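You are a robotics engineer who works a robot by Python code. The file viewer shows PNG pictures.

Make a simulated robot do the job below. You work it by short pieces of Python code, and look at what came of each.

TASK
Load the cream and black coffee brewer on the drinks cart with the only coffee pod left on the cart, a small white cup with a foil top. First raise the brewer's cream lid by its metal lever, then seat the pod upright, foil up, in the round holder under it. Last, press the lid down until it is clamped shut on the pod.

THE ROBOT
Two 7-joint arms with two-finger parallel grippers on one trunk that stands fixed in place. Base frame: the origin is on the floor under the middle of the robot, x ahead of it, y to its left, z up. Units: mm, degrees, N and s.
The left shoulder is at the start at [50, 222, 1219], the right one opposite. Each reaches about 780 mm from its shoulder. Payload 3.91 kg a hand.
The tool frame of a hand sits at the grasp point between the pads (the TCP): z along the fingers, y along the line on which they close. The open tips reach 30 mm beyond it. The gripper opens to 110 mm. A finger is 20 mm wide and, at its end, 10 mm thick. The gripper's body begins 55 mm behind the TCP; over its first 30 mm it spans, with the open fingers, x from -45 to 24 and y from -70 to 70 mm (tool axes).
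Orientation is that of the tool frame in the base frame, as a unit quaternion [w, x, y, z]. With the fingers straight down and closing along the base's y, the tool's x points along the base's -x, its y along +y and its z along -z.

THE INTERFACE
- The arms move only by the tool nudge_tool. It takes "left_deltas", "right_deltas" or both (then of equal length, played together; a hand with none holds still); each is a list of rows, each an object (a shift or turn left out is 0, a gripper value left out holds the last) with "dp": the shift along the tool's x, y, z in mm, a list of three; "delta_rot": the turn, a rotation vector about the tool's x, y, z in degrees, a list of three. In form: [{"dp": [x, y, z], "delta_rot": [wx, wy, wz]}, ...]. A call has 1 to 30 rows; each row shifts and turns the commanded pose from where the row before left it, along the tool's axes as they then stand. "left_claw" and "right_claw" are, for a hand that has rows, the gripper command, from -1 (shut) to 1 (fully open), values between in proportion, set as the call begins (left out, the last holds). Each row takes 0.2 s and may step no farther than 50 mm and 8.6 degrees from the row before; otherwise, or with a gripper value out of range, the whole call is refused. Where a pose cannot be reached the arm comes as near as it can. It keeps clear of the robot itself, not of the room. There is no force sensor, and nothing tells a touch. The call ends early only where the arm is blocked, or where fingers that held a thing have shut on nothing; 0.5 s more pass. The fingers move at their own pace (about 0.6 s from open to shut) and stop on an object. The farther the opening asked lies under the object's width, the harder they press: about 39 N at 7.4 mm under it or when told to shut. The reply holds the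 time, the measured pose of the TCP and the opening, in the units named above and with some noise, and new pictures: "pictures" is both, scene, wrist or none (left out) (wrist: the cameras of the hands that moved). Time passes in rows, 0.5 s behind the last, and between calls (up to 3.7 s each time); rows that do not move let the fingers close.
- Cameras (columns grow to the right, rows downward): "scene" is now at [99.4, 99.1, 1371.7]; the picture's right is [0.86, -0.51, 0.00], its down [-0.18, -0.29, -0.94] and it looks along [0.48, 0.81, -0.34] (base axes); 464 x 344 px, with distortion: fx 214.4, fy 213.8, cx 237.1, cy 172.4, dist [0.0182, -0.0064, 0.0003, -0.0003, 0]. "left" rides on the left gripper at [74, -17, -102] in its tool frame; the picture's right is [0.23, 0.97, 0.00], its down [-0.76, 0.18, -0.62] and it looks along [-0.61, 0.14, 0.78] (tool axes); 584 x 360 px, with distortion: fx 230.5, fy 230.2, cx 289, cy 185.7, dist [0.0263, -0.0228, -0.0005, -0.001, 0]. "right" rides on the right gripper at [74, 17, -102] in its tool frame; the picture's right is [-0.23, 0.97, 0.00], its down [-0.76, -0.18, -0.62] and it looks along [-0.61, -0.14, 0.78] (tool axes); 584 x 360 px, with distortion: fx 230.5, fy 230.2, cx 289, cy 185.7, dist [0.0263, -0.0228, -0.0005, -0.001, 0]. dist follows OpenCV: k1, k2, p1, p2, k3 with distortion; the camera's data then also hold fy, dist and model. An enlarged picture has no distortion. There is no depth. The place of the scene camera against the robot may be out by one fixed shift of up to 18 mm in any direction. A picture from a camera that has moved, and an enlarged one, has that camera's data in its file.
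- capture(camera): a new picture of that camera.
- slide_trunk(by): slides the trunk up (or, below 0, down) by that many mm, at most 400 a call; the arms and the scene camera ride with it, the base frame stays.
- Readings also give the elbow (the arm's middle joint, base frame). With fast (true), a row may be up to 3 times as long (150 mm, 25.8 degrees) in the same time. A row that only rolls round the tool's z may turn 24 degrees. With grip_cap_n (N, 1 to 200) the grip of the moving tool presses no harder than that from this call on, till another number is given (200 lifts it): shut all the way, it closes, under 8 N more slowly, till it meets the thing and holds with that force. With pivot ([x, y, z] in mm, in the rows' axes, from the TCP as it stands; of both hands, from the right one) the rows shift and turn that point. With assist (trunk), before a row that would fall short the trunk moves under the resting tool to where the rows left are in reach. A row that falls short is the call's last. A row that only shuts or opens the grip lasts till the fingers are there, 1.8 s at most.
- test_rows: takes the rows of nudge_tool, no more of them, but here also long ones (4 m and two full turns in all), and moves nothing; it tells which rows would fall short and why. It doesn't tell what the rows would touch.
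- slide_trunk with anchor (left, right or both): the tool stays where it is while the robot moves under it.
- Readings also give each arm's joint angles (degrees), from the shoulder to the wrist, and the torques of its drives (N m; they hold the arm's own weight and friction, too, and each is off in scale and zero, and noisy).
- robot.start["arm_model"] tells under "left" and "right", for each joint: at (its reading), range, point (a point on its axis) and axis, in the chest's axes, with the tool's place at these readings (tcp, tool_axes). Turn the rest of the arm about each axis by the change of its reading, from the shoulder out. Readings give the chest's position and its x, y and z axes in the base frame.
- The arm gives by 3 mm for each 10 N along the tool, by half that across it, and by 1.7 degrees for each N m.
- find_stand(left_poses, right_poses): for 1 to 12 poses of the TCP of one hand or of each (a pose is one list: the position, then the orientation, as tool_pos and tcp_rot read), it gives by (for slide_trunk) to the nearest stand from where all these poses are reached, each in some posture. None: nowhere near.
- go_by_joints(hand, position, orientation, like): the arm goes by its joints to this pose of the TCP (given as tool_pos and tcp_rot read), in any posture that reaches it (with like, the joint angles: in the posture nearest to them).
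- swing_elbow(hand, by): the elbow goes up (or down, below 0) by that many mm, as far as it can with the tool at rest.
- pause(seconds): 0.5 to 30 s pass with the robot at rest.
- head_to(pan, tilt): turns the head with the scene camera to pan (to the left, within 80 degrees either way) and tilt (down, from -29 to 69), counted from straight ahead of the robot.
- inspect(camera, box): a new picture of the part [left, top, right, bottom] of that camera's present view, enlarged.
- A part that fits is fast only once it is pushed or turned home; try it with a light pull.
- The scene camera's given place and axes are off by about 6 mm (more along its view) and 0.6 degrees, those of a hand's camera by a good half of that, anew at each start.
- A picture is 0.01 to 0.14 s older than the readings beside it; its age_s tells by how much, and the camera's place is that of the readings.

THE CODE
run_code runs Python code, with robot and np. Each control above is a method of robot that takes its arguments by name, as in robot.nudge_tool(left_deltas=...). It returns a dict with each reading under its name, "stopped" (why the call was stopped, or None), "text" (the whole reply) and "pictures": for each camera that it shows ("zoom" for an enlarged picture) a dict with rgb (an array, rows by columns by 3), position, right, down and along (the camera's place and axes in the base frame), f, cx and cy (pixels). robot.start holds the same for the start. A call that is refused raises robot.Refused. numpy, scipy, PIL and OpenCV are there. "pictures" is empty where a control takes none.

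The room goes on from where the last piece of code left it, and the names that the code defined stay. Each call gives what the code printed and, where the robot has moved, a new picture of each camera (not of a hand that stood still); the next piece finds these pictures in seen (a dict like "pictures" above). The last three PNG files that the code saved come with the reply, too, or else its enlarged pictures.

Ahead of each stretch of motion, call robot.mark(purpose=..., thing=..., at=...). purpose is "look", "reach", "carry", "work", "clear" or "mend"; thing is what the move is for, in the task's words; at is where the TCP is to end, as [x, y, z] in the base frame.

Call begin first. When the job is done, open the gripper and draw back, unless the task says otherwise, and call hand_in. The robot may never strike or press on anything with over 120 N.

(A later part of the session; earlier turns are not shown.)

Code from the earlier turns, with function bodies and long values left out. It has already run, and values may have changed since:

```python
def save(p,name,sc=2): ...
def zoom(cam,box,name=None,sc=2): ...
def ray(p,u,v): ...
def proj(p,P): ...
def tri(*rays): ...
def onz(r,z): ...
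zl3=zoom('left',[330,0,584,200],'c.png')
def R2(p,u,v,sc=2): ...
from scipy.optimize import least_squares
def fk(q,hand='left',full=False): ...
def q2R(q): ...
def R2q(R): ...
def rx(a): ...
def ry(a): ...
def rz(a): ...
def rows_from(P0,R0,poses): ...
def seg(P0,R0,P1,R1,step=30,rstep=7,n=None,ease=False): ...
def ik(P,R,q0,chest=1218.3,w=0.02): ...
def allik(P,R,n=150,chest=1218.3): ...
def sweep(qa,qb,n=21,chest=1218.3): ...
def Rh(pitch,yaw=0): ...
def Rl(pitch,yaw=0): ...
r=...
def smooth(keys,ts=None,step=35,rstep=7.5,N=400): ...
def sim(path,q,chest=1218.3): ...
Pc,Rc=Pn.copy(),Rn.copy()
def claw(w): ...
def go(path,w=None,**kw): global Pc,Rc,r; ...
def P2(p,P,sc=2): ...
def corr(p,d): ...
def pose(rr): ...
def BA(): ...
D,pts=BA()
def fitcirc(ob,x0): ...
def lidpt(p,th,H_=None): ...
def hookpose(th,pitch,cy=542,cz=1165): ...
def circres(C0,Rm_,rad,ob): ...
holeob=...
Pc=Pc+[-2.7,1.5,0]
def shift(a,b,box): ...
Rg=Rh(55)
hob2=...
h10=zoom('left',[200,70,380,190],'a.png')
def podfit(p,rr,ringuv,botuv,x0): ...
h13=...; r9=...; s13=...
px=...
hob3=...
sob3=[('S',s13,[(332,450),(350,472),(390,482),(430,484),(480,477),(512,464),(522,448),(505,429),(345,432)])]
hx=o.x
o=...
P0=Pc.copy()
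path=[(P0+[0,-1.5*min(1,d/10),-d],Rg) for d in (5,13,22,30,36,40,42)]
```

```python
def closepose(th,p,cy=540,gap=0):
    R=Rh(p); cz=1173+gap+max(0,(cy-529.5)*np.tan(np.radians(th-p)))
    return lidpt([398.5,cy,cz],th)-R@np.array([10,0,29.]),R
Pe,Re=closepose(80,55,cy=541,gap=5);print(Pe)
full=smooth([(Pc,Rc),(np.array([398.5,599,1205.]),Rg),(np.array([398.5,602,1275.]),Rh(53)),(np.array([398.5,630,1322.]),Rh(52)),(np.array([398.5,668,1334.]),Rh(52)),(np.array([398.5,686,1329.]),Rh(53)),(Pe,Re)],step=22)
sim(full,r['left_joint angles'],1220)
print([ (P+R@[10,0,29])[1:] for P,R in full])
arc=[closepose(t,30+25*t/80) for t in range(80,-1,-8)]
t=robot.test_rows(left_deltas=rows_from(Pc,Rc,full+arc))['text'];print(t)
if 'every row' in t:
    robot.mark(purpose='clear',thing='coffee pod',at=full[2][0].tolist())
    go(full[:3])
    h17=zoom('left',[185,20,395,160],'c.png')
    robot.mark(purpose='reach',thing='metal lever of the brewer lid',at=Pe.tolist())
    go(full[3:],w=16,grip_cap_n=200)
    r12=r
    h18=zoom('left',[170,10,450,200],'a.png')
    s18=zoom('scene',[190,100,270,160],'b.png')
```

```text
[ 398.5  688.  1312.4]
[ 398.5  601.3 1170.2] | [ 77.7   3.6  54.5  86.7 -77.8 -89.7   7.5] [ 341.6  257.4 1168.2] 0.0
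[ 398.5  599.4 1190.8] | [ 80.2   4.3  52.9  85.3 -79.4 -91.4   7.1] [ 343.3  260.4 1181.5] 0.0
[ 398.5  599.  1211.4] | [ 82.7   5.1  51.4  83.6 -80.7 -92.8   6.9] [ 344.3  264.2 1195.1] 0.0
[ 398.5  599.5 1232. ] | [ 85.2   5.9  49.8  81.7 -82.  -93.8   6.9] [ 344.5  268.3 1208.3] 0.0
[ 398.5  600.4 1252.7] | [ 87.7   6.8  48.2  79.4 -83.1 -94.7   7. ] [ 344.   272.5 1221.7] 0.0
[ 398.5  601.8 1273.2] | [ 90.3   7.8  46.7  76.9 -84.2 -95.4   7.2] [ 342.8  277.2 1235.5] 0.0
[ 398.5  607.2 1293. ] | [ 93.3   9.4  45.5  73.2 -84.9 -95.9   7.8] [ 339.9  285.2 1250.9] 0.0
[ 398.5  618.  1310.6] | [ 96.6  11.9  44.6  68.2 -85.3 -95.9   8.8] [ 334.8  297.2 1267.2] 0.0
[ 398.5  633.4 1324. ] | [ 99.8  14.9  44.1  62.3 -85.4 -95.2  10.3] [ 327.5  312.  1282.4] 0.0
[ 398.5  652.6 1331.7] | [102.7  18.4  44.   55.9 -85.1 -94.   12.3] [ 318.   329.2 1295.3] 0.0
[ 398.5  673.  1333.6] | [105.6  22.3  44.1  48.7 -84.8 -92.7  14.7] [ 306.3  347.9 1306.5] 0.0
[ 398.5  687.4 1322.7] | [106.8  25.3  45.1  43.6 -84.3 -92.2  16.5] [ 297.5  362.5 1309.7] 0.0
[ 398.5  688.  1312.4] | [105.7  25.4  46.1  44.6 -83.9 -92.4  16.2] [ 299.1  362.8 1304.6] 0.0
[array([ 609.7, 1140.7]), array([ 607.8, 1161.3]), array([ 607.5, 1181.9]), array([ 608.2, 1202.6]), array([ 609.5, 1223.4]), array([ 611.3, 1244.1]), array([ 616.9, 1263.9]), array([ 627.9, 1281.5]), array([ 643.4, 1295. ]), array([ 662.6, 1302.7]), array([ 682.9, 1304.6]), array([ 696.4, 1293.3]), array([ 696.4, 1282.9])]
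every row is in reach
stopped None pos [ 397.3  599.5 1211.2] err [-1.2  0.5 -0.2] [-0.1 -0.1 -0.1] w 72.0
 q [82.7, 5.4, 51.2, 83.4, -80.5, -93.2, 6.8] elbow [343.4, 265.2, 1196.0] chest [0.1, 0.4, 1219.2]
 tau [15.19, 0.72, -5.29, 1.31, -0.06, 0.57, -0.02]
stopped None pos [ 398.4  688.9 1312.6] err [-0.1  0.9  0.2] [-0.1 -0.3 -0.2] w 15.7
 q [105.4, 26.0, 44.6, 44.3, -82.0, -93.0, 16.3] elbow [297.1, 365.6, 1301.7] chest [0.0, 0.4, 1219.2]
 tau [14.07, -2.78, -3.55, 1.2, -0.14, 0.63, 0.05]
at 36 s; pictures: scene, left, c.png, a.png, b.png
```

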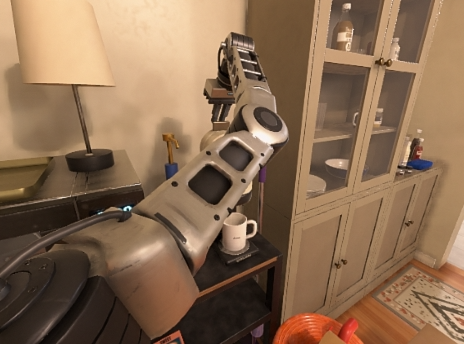

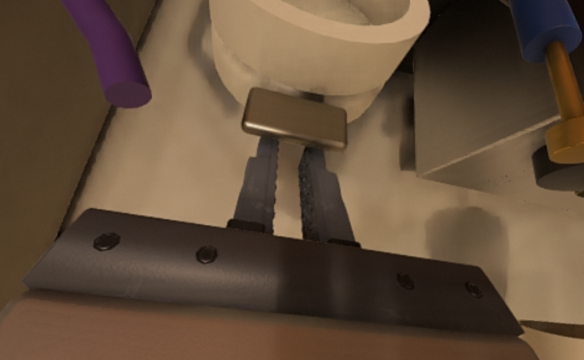

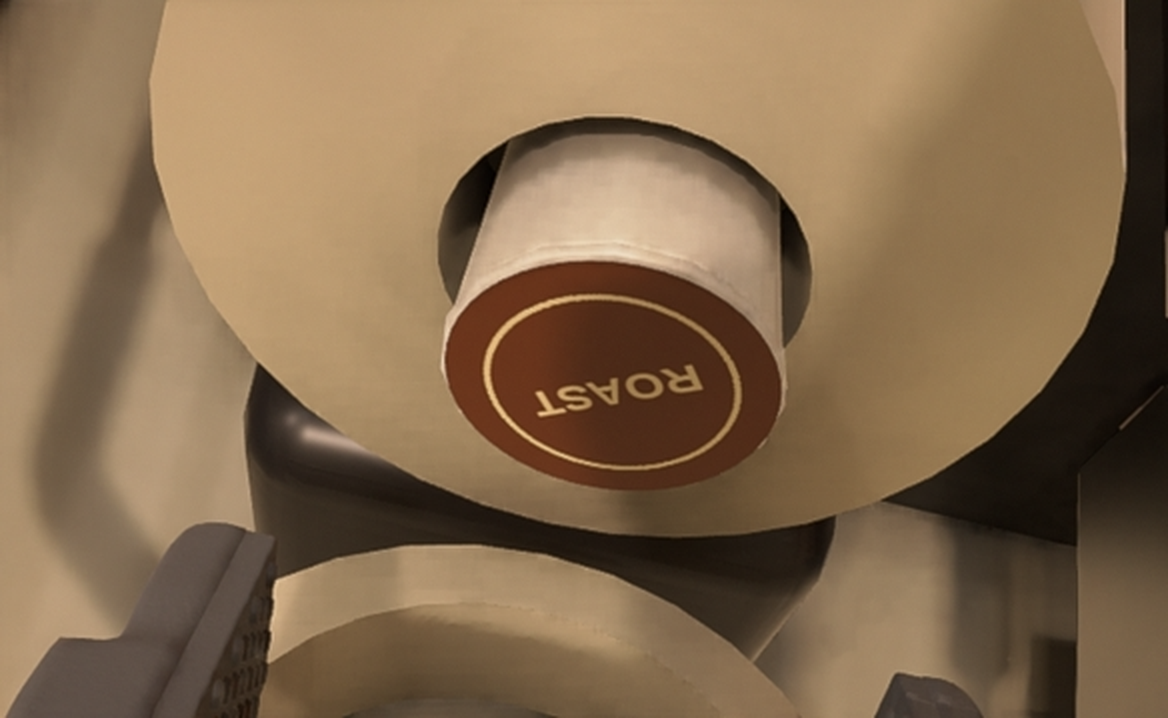

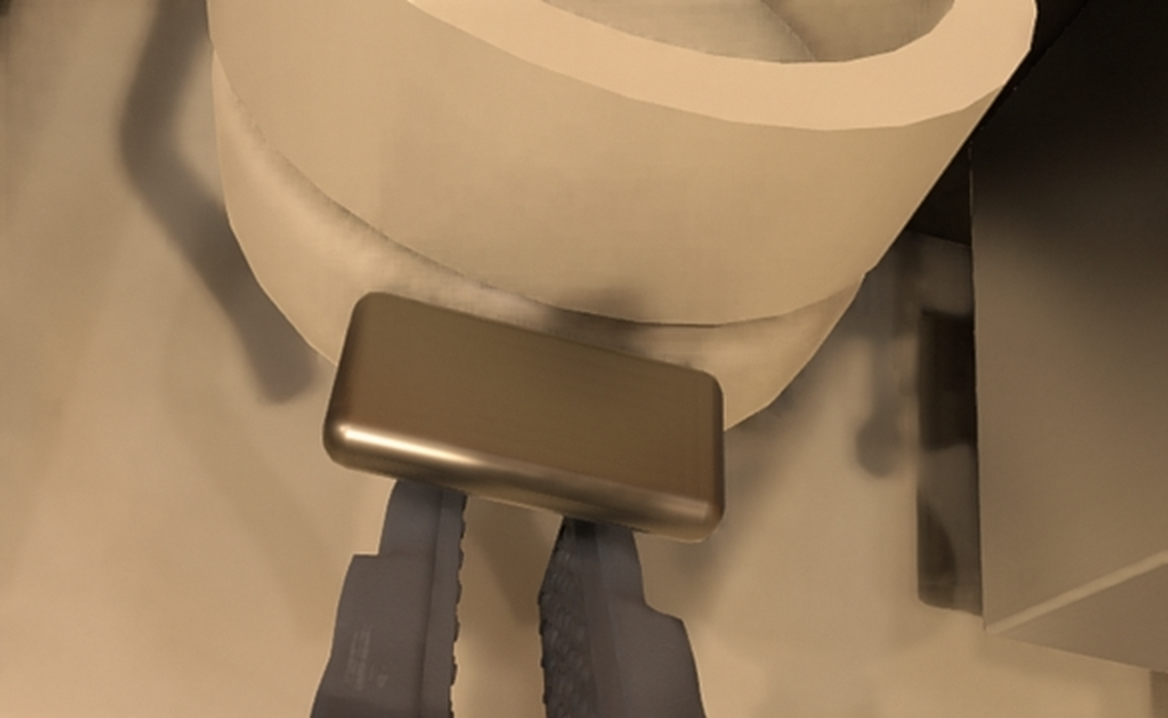

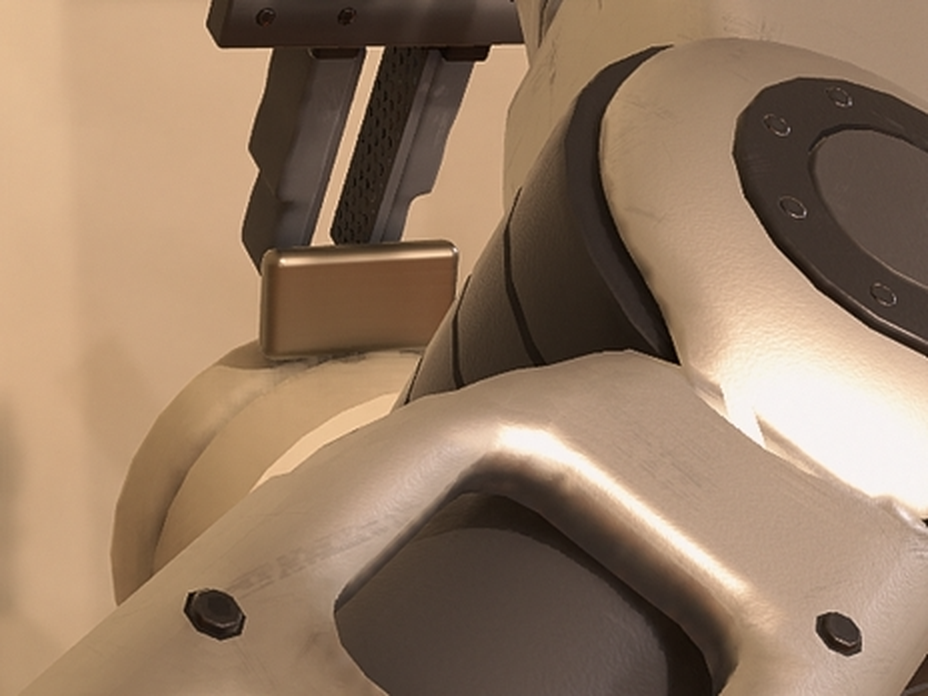

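```python
def pit(t): return 28+27*t/80
def cyf(t): return 540+3*t/80
ths=[80,77.5,74,70,65.5,61,56.5,52,47.5,43,38.5,34,29.5,25,20.5,16,12,8.5,6,4.5]
path=[closepose(t,pit(t),cy=cyf(t)) for t in ths]
robot.mark(purpose='work',thing='brewer lid, pressed down shut on the pod',at=closepose(0,28)[0].tolist())
go(path)
r13=r
h19=zoom('left',[190,0,430,170],'a.png')
s19=zoom('scene',[200,142,280,212],'b.png')
```

```text
stopped None pos [ 398.8  523.5 1205.3] err [ 0.3  0.7 -1.4] [-0.2 -0.1 -0.1] w 15.7
 q [61.3, -11.2, 38.0, 106.4, -82.7, -79.4, 13.0] elbow [313.6, 174.8, 1090.7] chest [0.1, 0.4, 1219.7]
 tau [14.7, 1.62, -4.22, 1.56, -0.18, 0.86, 0.03]
at 40 s; pictures: scene, left, a.png, b.png
```

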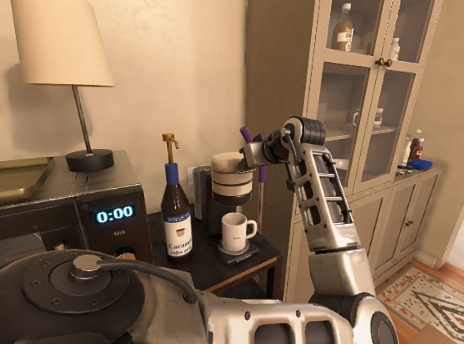

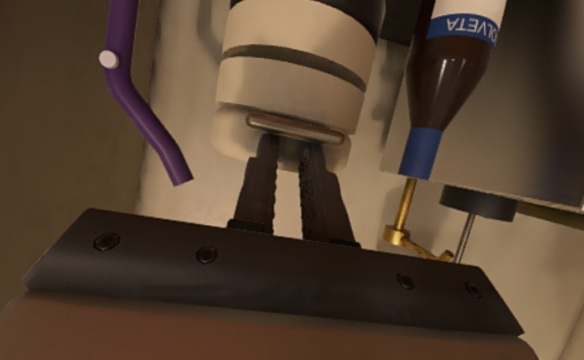

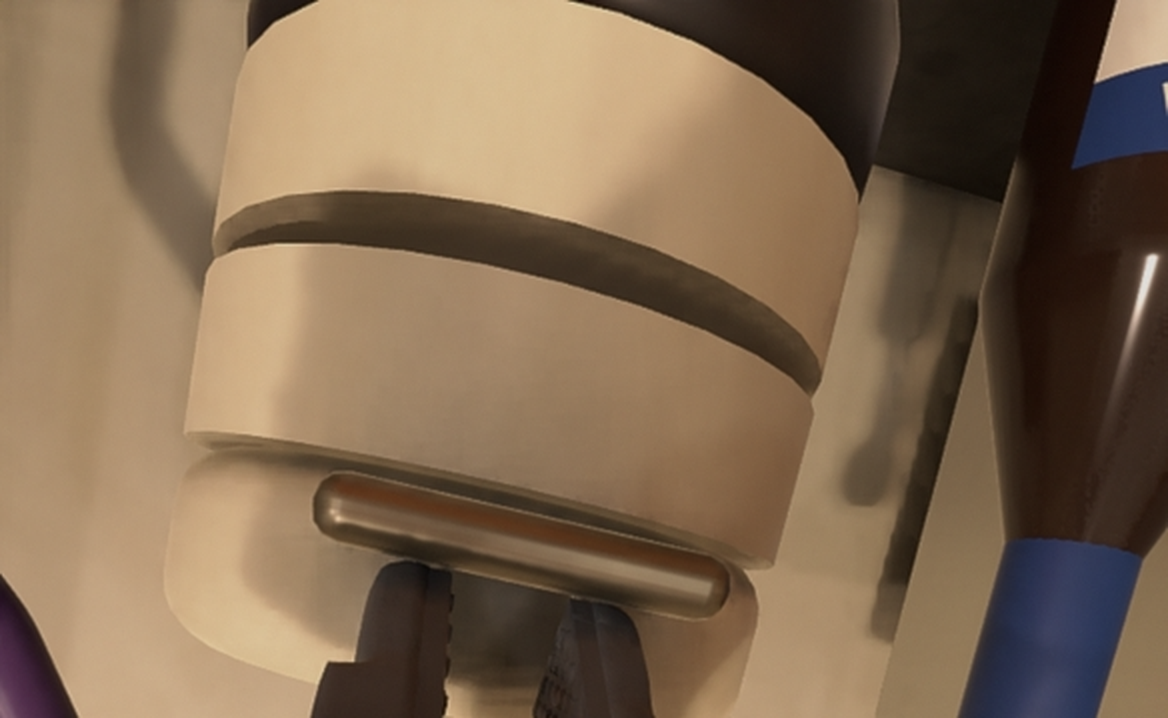

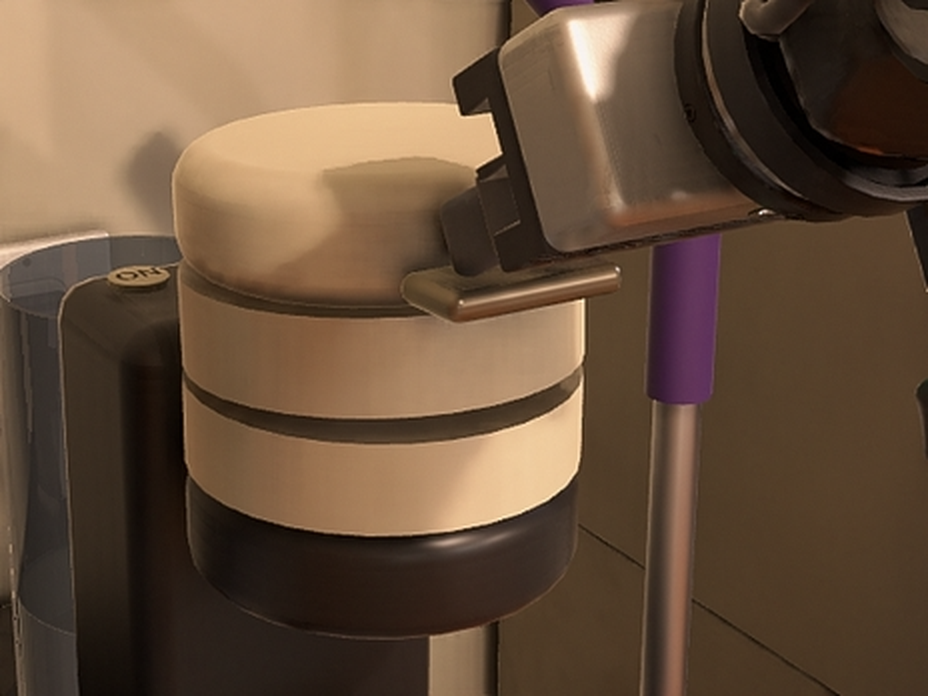

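```python
def force(rr,ref):
    q=np.array(rr['left_joint angles']);J=np.zeros((3,7))
    def tip(q):
        P,T=fk(q);return P+T@[10,0,29]
    for i in range(7):
        d=np.zeros(7);d[i]=0.01;J[:,i]=(tip(q+d)-tip(q))/np.radians(0.01)/1000
    return np.linalg.lstsq(J.T,np.array(rr['left_joint torques'])-ref['left_joint torques'],rcond=None)[0]
P0=Pc.copy()
go([(P0+[0,-0.15*d,-d],Rc) for d in (3,6,9,11,13)])
print('force',force(r,r13))
h20=zoom('left',[190,0,430,170],'a.png')
s20=zoom('scene',[200,142,280,212],'b.png')
```

```text
stopped None pos [ 398.2  521.2 1196.4] err [-0.3  0.3  2.7] [ 0.5 -0.3 -0.5] w 15.7
 q [58.3, -10.8, 36.7, 107.3, -81.2, -79.8, 14.4] elbow [309.5, 175.3, 1077.6] chest [-0.3, 0.0, 1220.1]
 tau [11.17, 1.03, -2.08, 1.15, 0.34, -0.52, 0.1]
force [-1.1  0.3 -7.6]
at 42 s; pictures: scene, left, a.png, b.png
```

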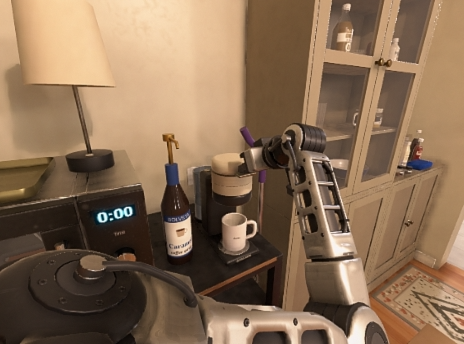

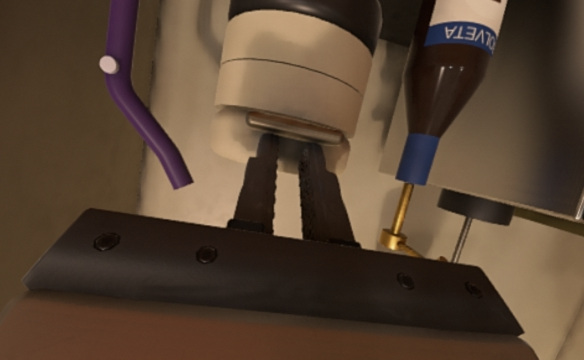

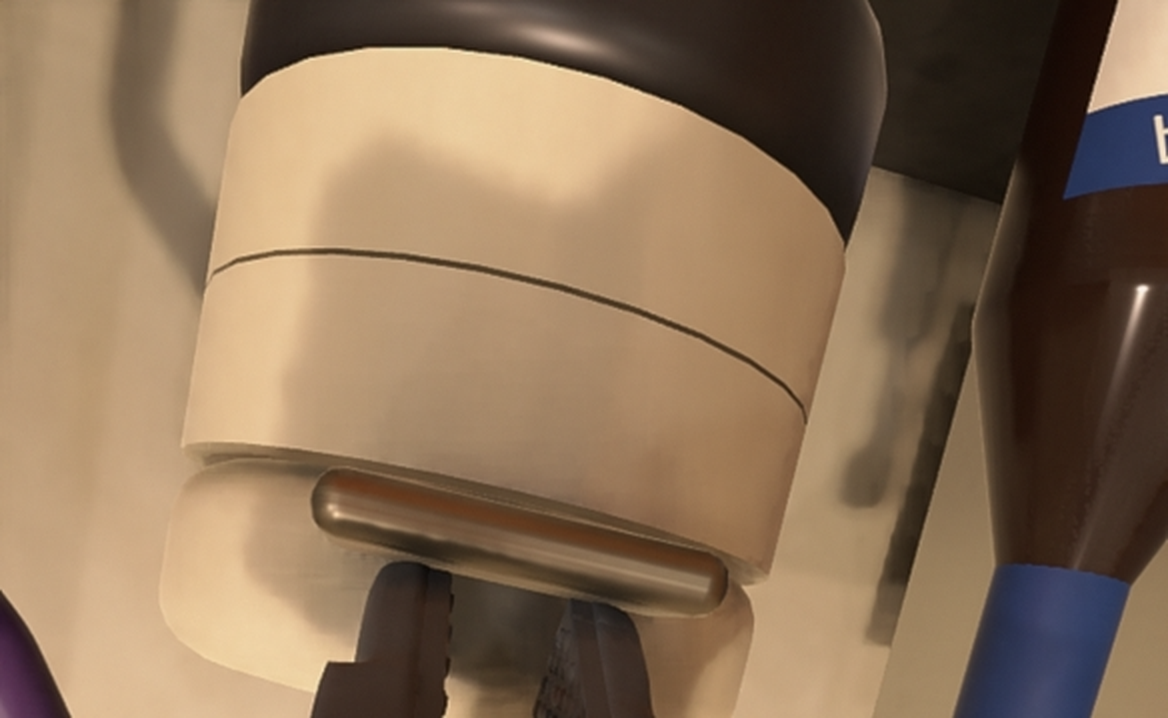

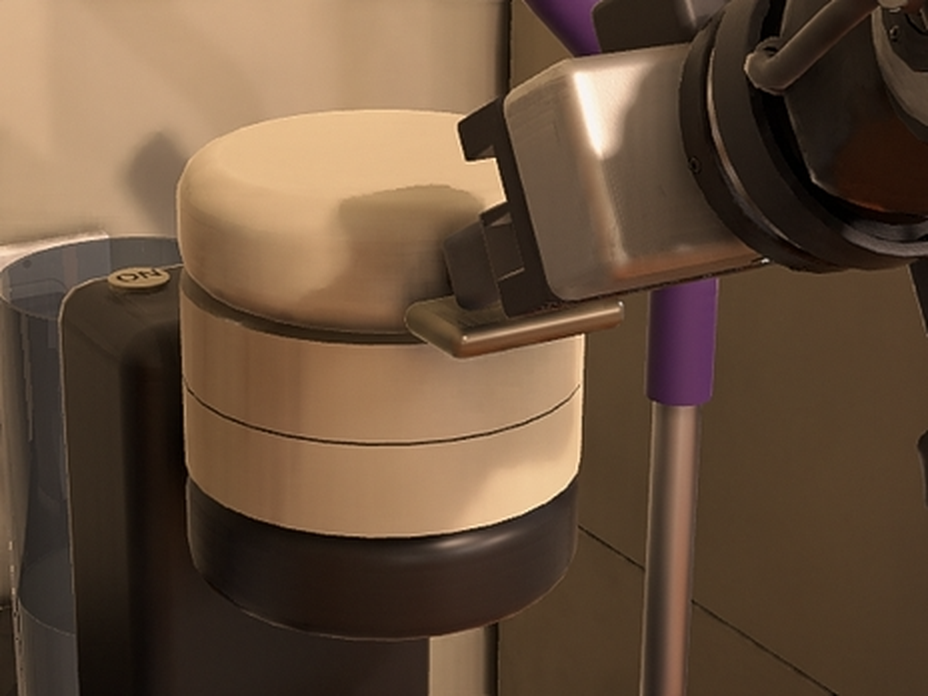

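```python
P0=Pc.copy()
go([(P0+[0,0,-d],Rc) for d in (2.5,4.5)])
print('force',force(r,r13))
h21=zoom('left',[190,0,430,170],'c.png')
robot.mark(purpose='clear',thing='brewer lid',at=[398,490,1230])
P0=Pc.copy()
go([(P0+d,Rc) for d in ([0,0,7],[0,-3,17],[0,-15,30],[0,-30,40])])
h22=zoom('left',[190,0,430,170],'a.png')
s22=zoom('scene',[200,142,280,212],'b.png')
```

```text
stopped None pos [ 399.1  519.6 1196.9] err [ 0.6 -1.3  7.7] [ 1.2 -0.5 -0.4] w 15.7
 q [57.7, -11.0, 36.5, 107.8, -81.2, -79.3, 14.6] elbow [310.1, 176.8, 1080.7] chest [-1.0, -0.6, 1219.9]
 tau [7.57, -1.91, 0.75, 0.26, 0.89, -2.36, 0.14]
force [ -2.1  -3.9 -17.3]
stopped None pos [ 399.3  493.5 1227.1] err [ 0.8  2.6 -2.1] [-0.  -0.2 -0.3] w 15.7
 q [60.3, -10.5, 29.8, 107.9, -83.9, -87.3, 12.8] elbow [314.9, 175.2, 1088.5] chest [-0.3, 0.3, 1218.8]
 tau [14.74, 2.09, -4.19, 1.35, -0.16, 0.81, 0.02]
at 43 s; pictures: scene, left, c.png, a.png, b.png
```

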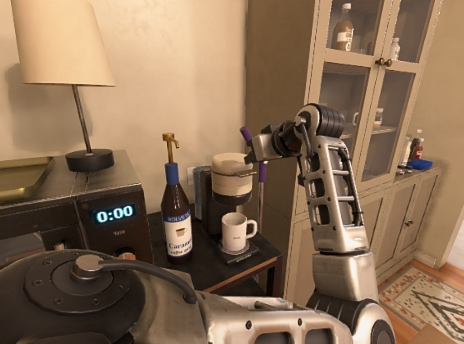

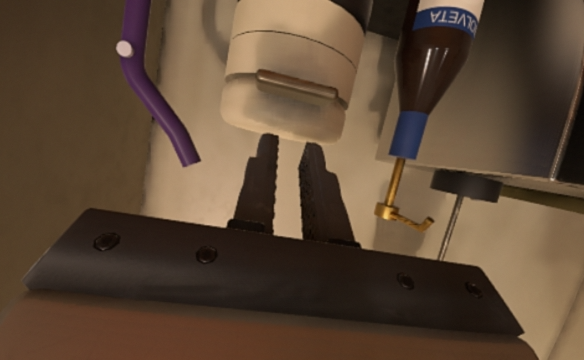

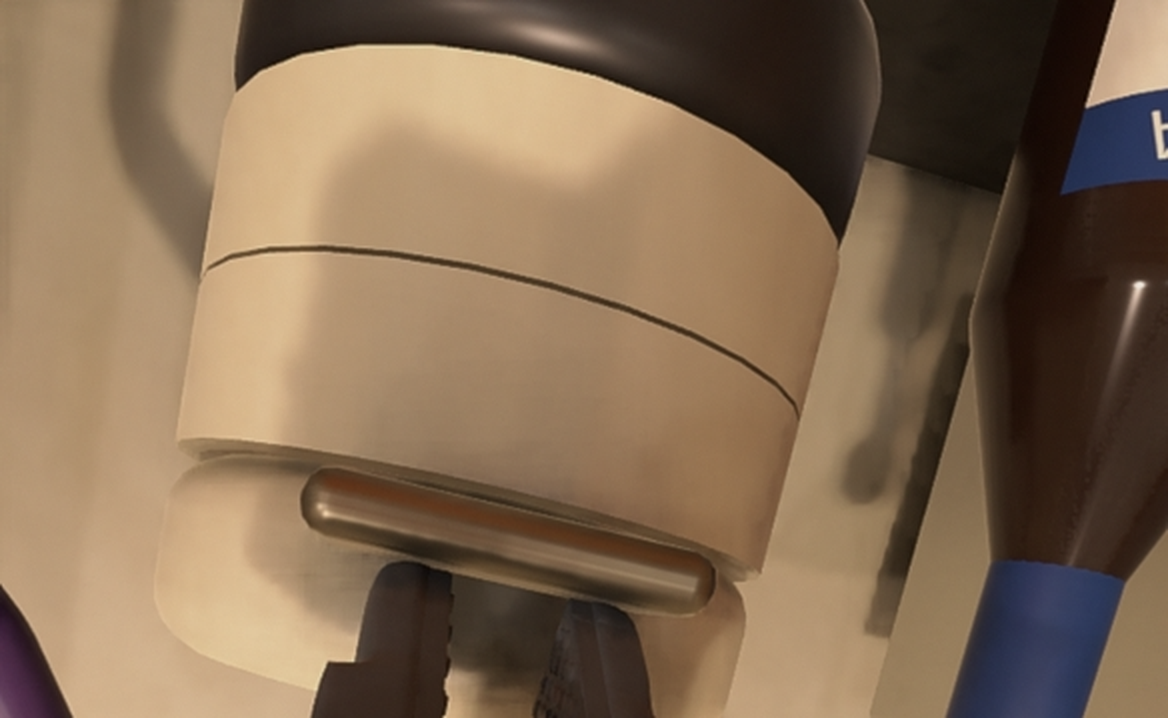

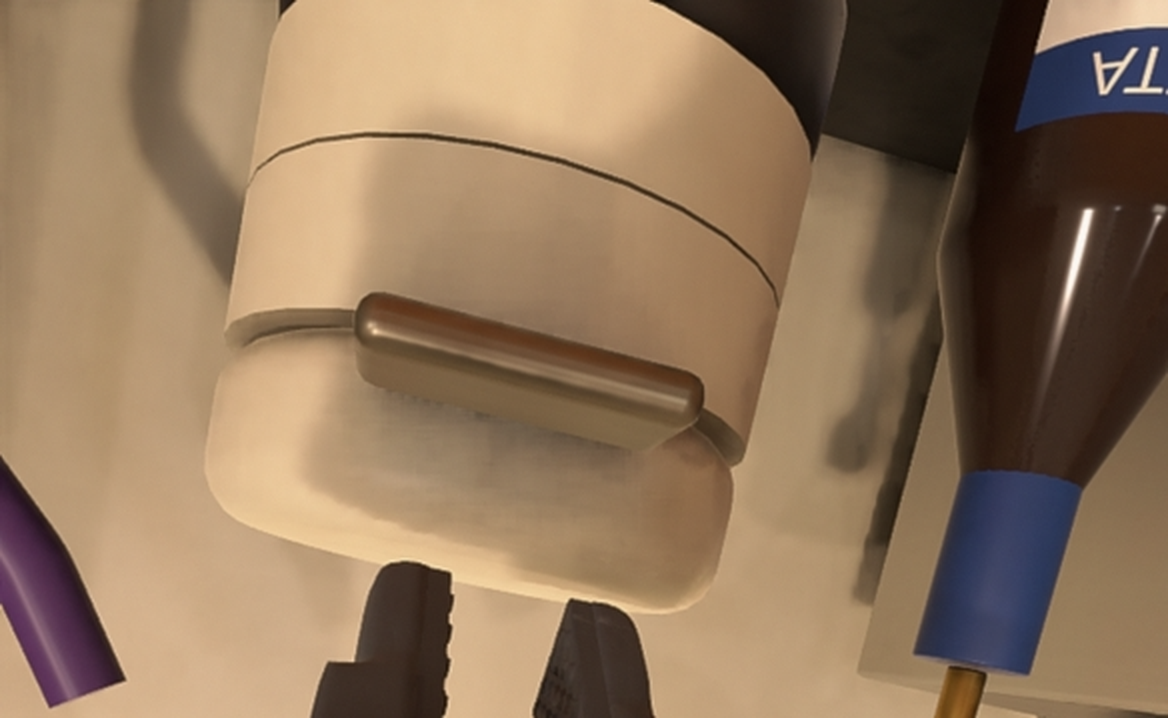

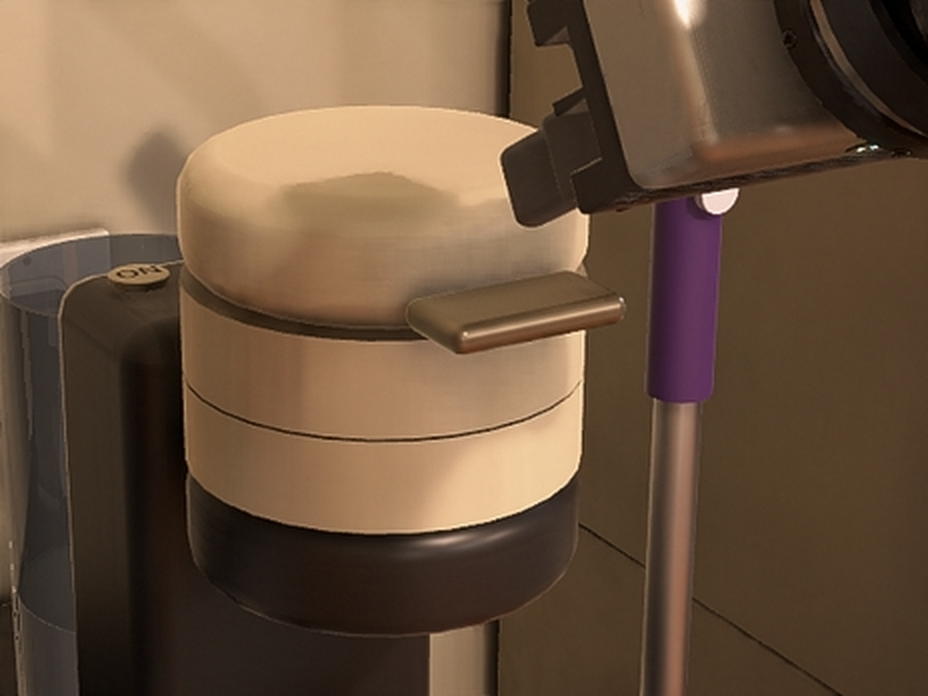

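```python
Pf=np.array([398,410,1255.])
robot.mark(purpose='clear',thing='coffee brewer',at=Pf.tolist())
path=seg(Pc,Rc,Pf,Rh(24),n=4,ease=True)
t=robot.test_rows(left_deltas=rows_from(Pc,Rc,path))['text'];print(t)
if 'every row' in t: go(path,w=110)
sF=zoom('scene',[0,110,290,310],'a.png')
hF=zoom('left',[330,0,584,200],'b.png')
# start positions (from the start picture of the left camera) projected into the present views
print('pump',P2(corr(sF,D['S']),pts['pump']),P2(corr(hF,D['L']),pts['pump']))
print('microwave corner',P2(corr(sF,D['S']),pts['mw']),P2(corr(hF,D['L']),pts['mw']))
print('microwave side at start',[onz(R2(corr(zl3,D['L']),u,v),882) for u,v in ((265,52),(310,72),(700,208))])
print('microwave foot later',[onz(ray(corr(p,D['L']),u,v),882) for p,u,v in ((h10,1146/2,337/2),(h10,760/2,680/2))])
```

```text
every row is in reach
stopped None pos [ 397.8  409.6 1252.5] err [-0.2 -0.4 -2.5] [ 0.2 -0.3 -0.1] w 109.7
 q [55.1, -12.5, 12.1, 110.9, -90.8, -97.4, 16.0] elbow [300.3, 160.2, 1068.6] chest [-0.2, 0.2, 1219.2]
 tau [14.64, -0.04, -2.7, 1.5, -0.43, 1.05, 0.06]
pump [534.7 110. ] [232.1 626.5]
microwave corner [445.7 262.6] [596.1 528.5]
microwave side at start [array([137.1, 536.2, 882. ]), array([139.6, 571.5, 882. ]), array([143.3, 902.1, 882. ])]
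microwave foot later [array([125.7, 548.1, 882. ]), array([124.7, 744.5, 882. ])]
at 45 s; pictures: scene, left, a.png, b.png
```

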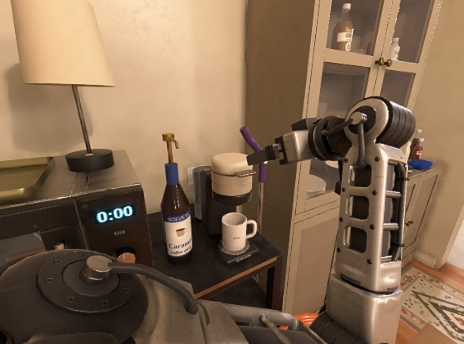

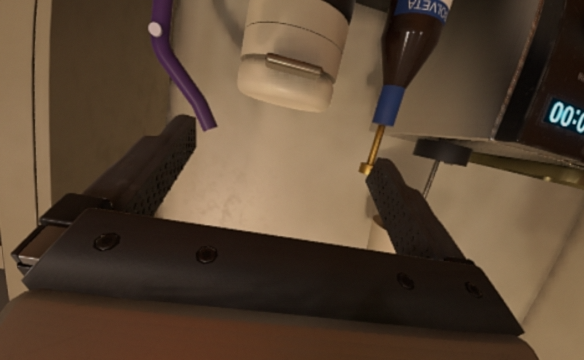

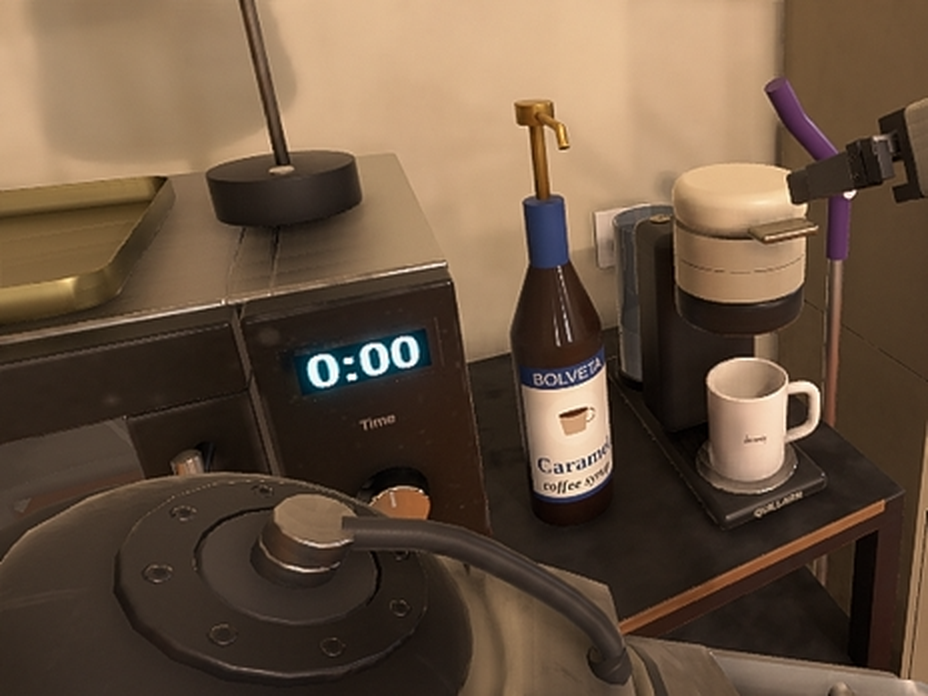

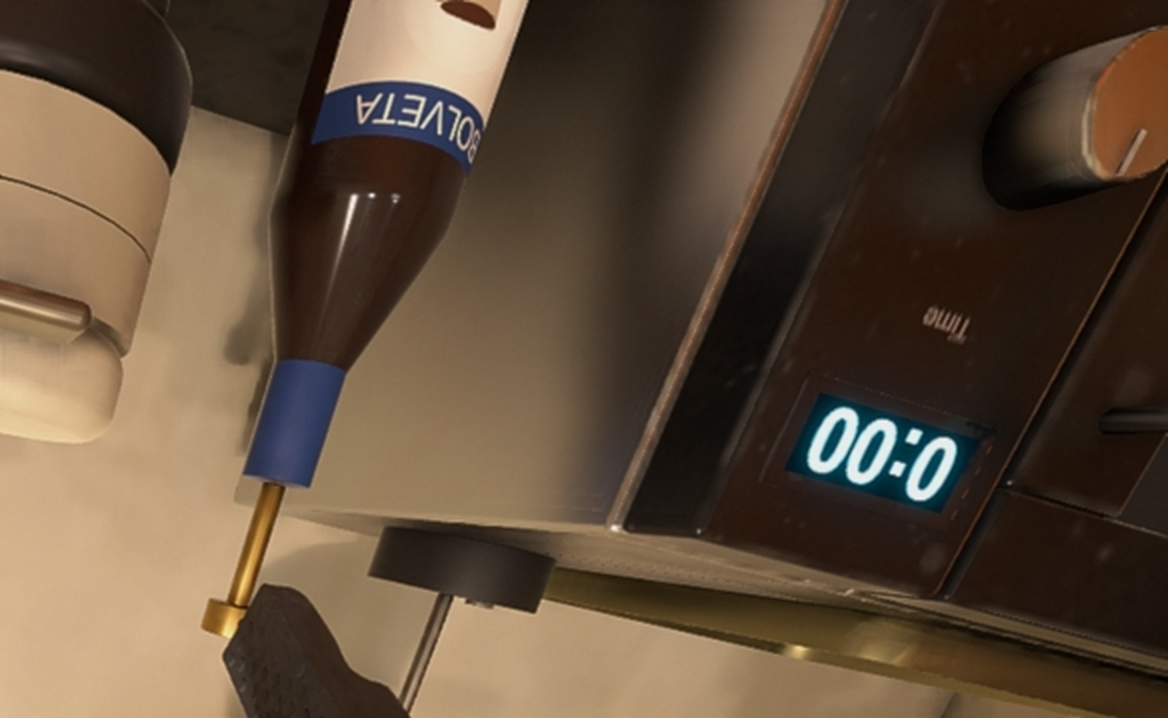

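Request:
hand_in()

```text
Handed in.
```

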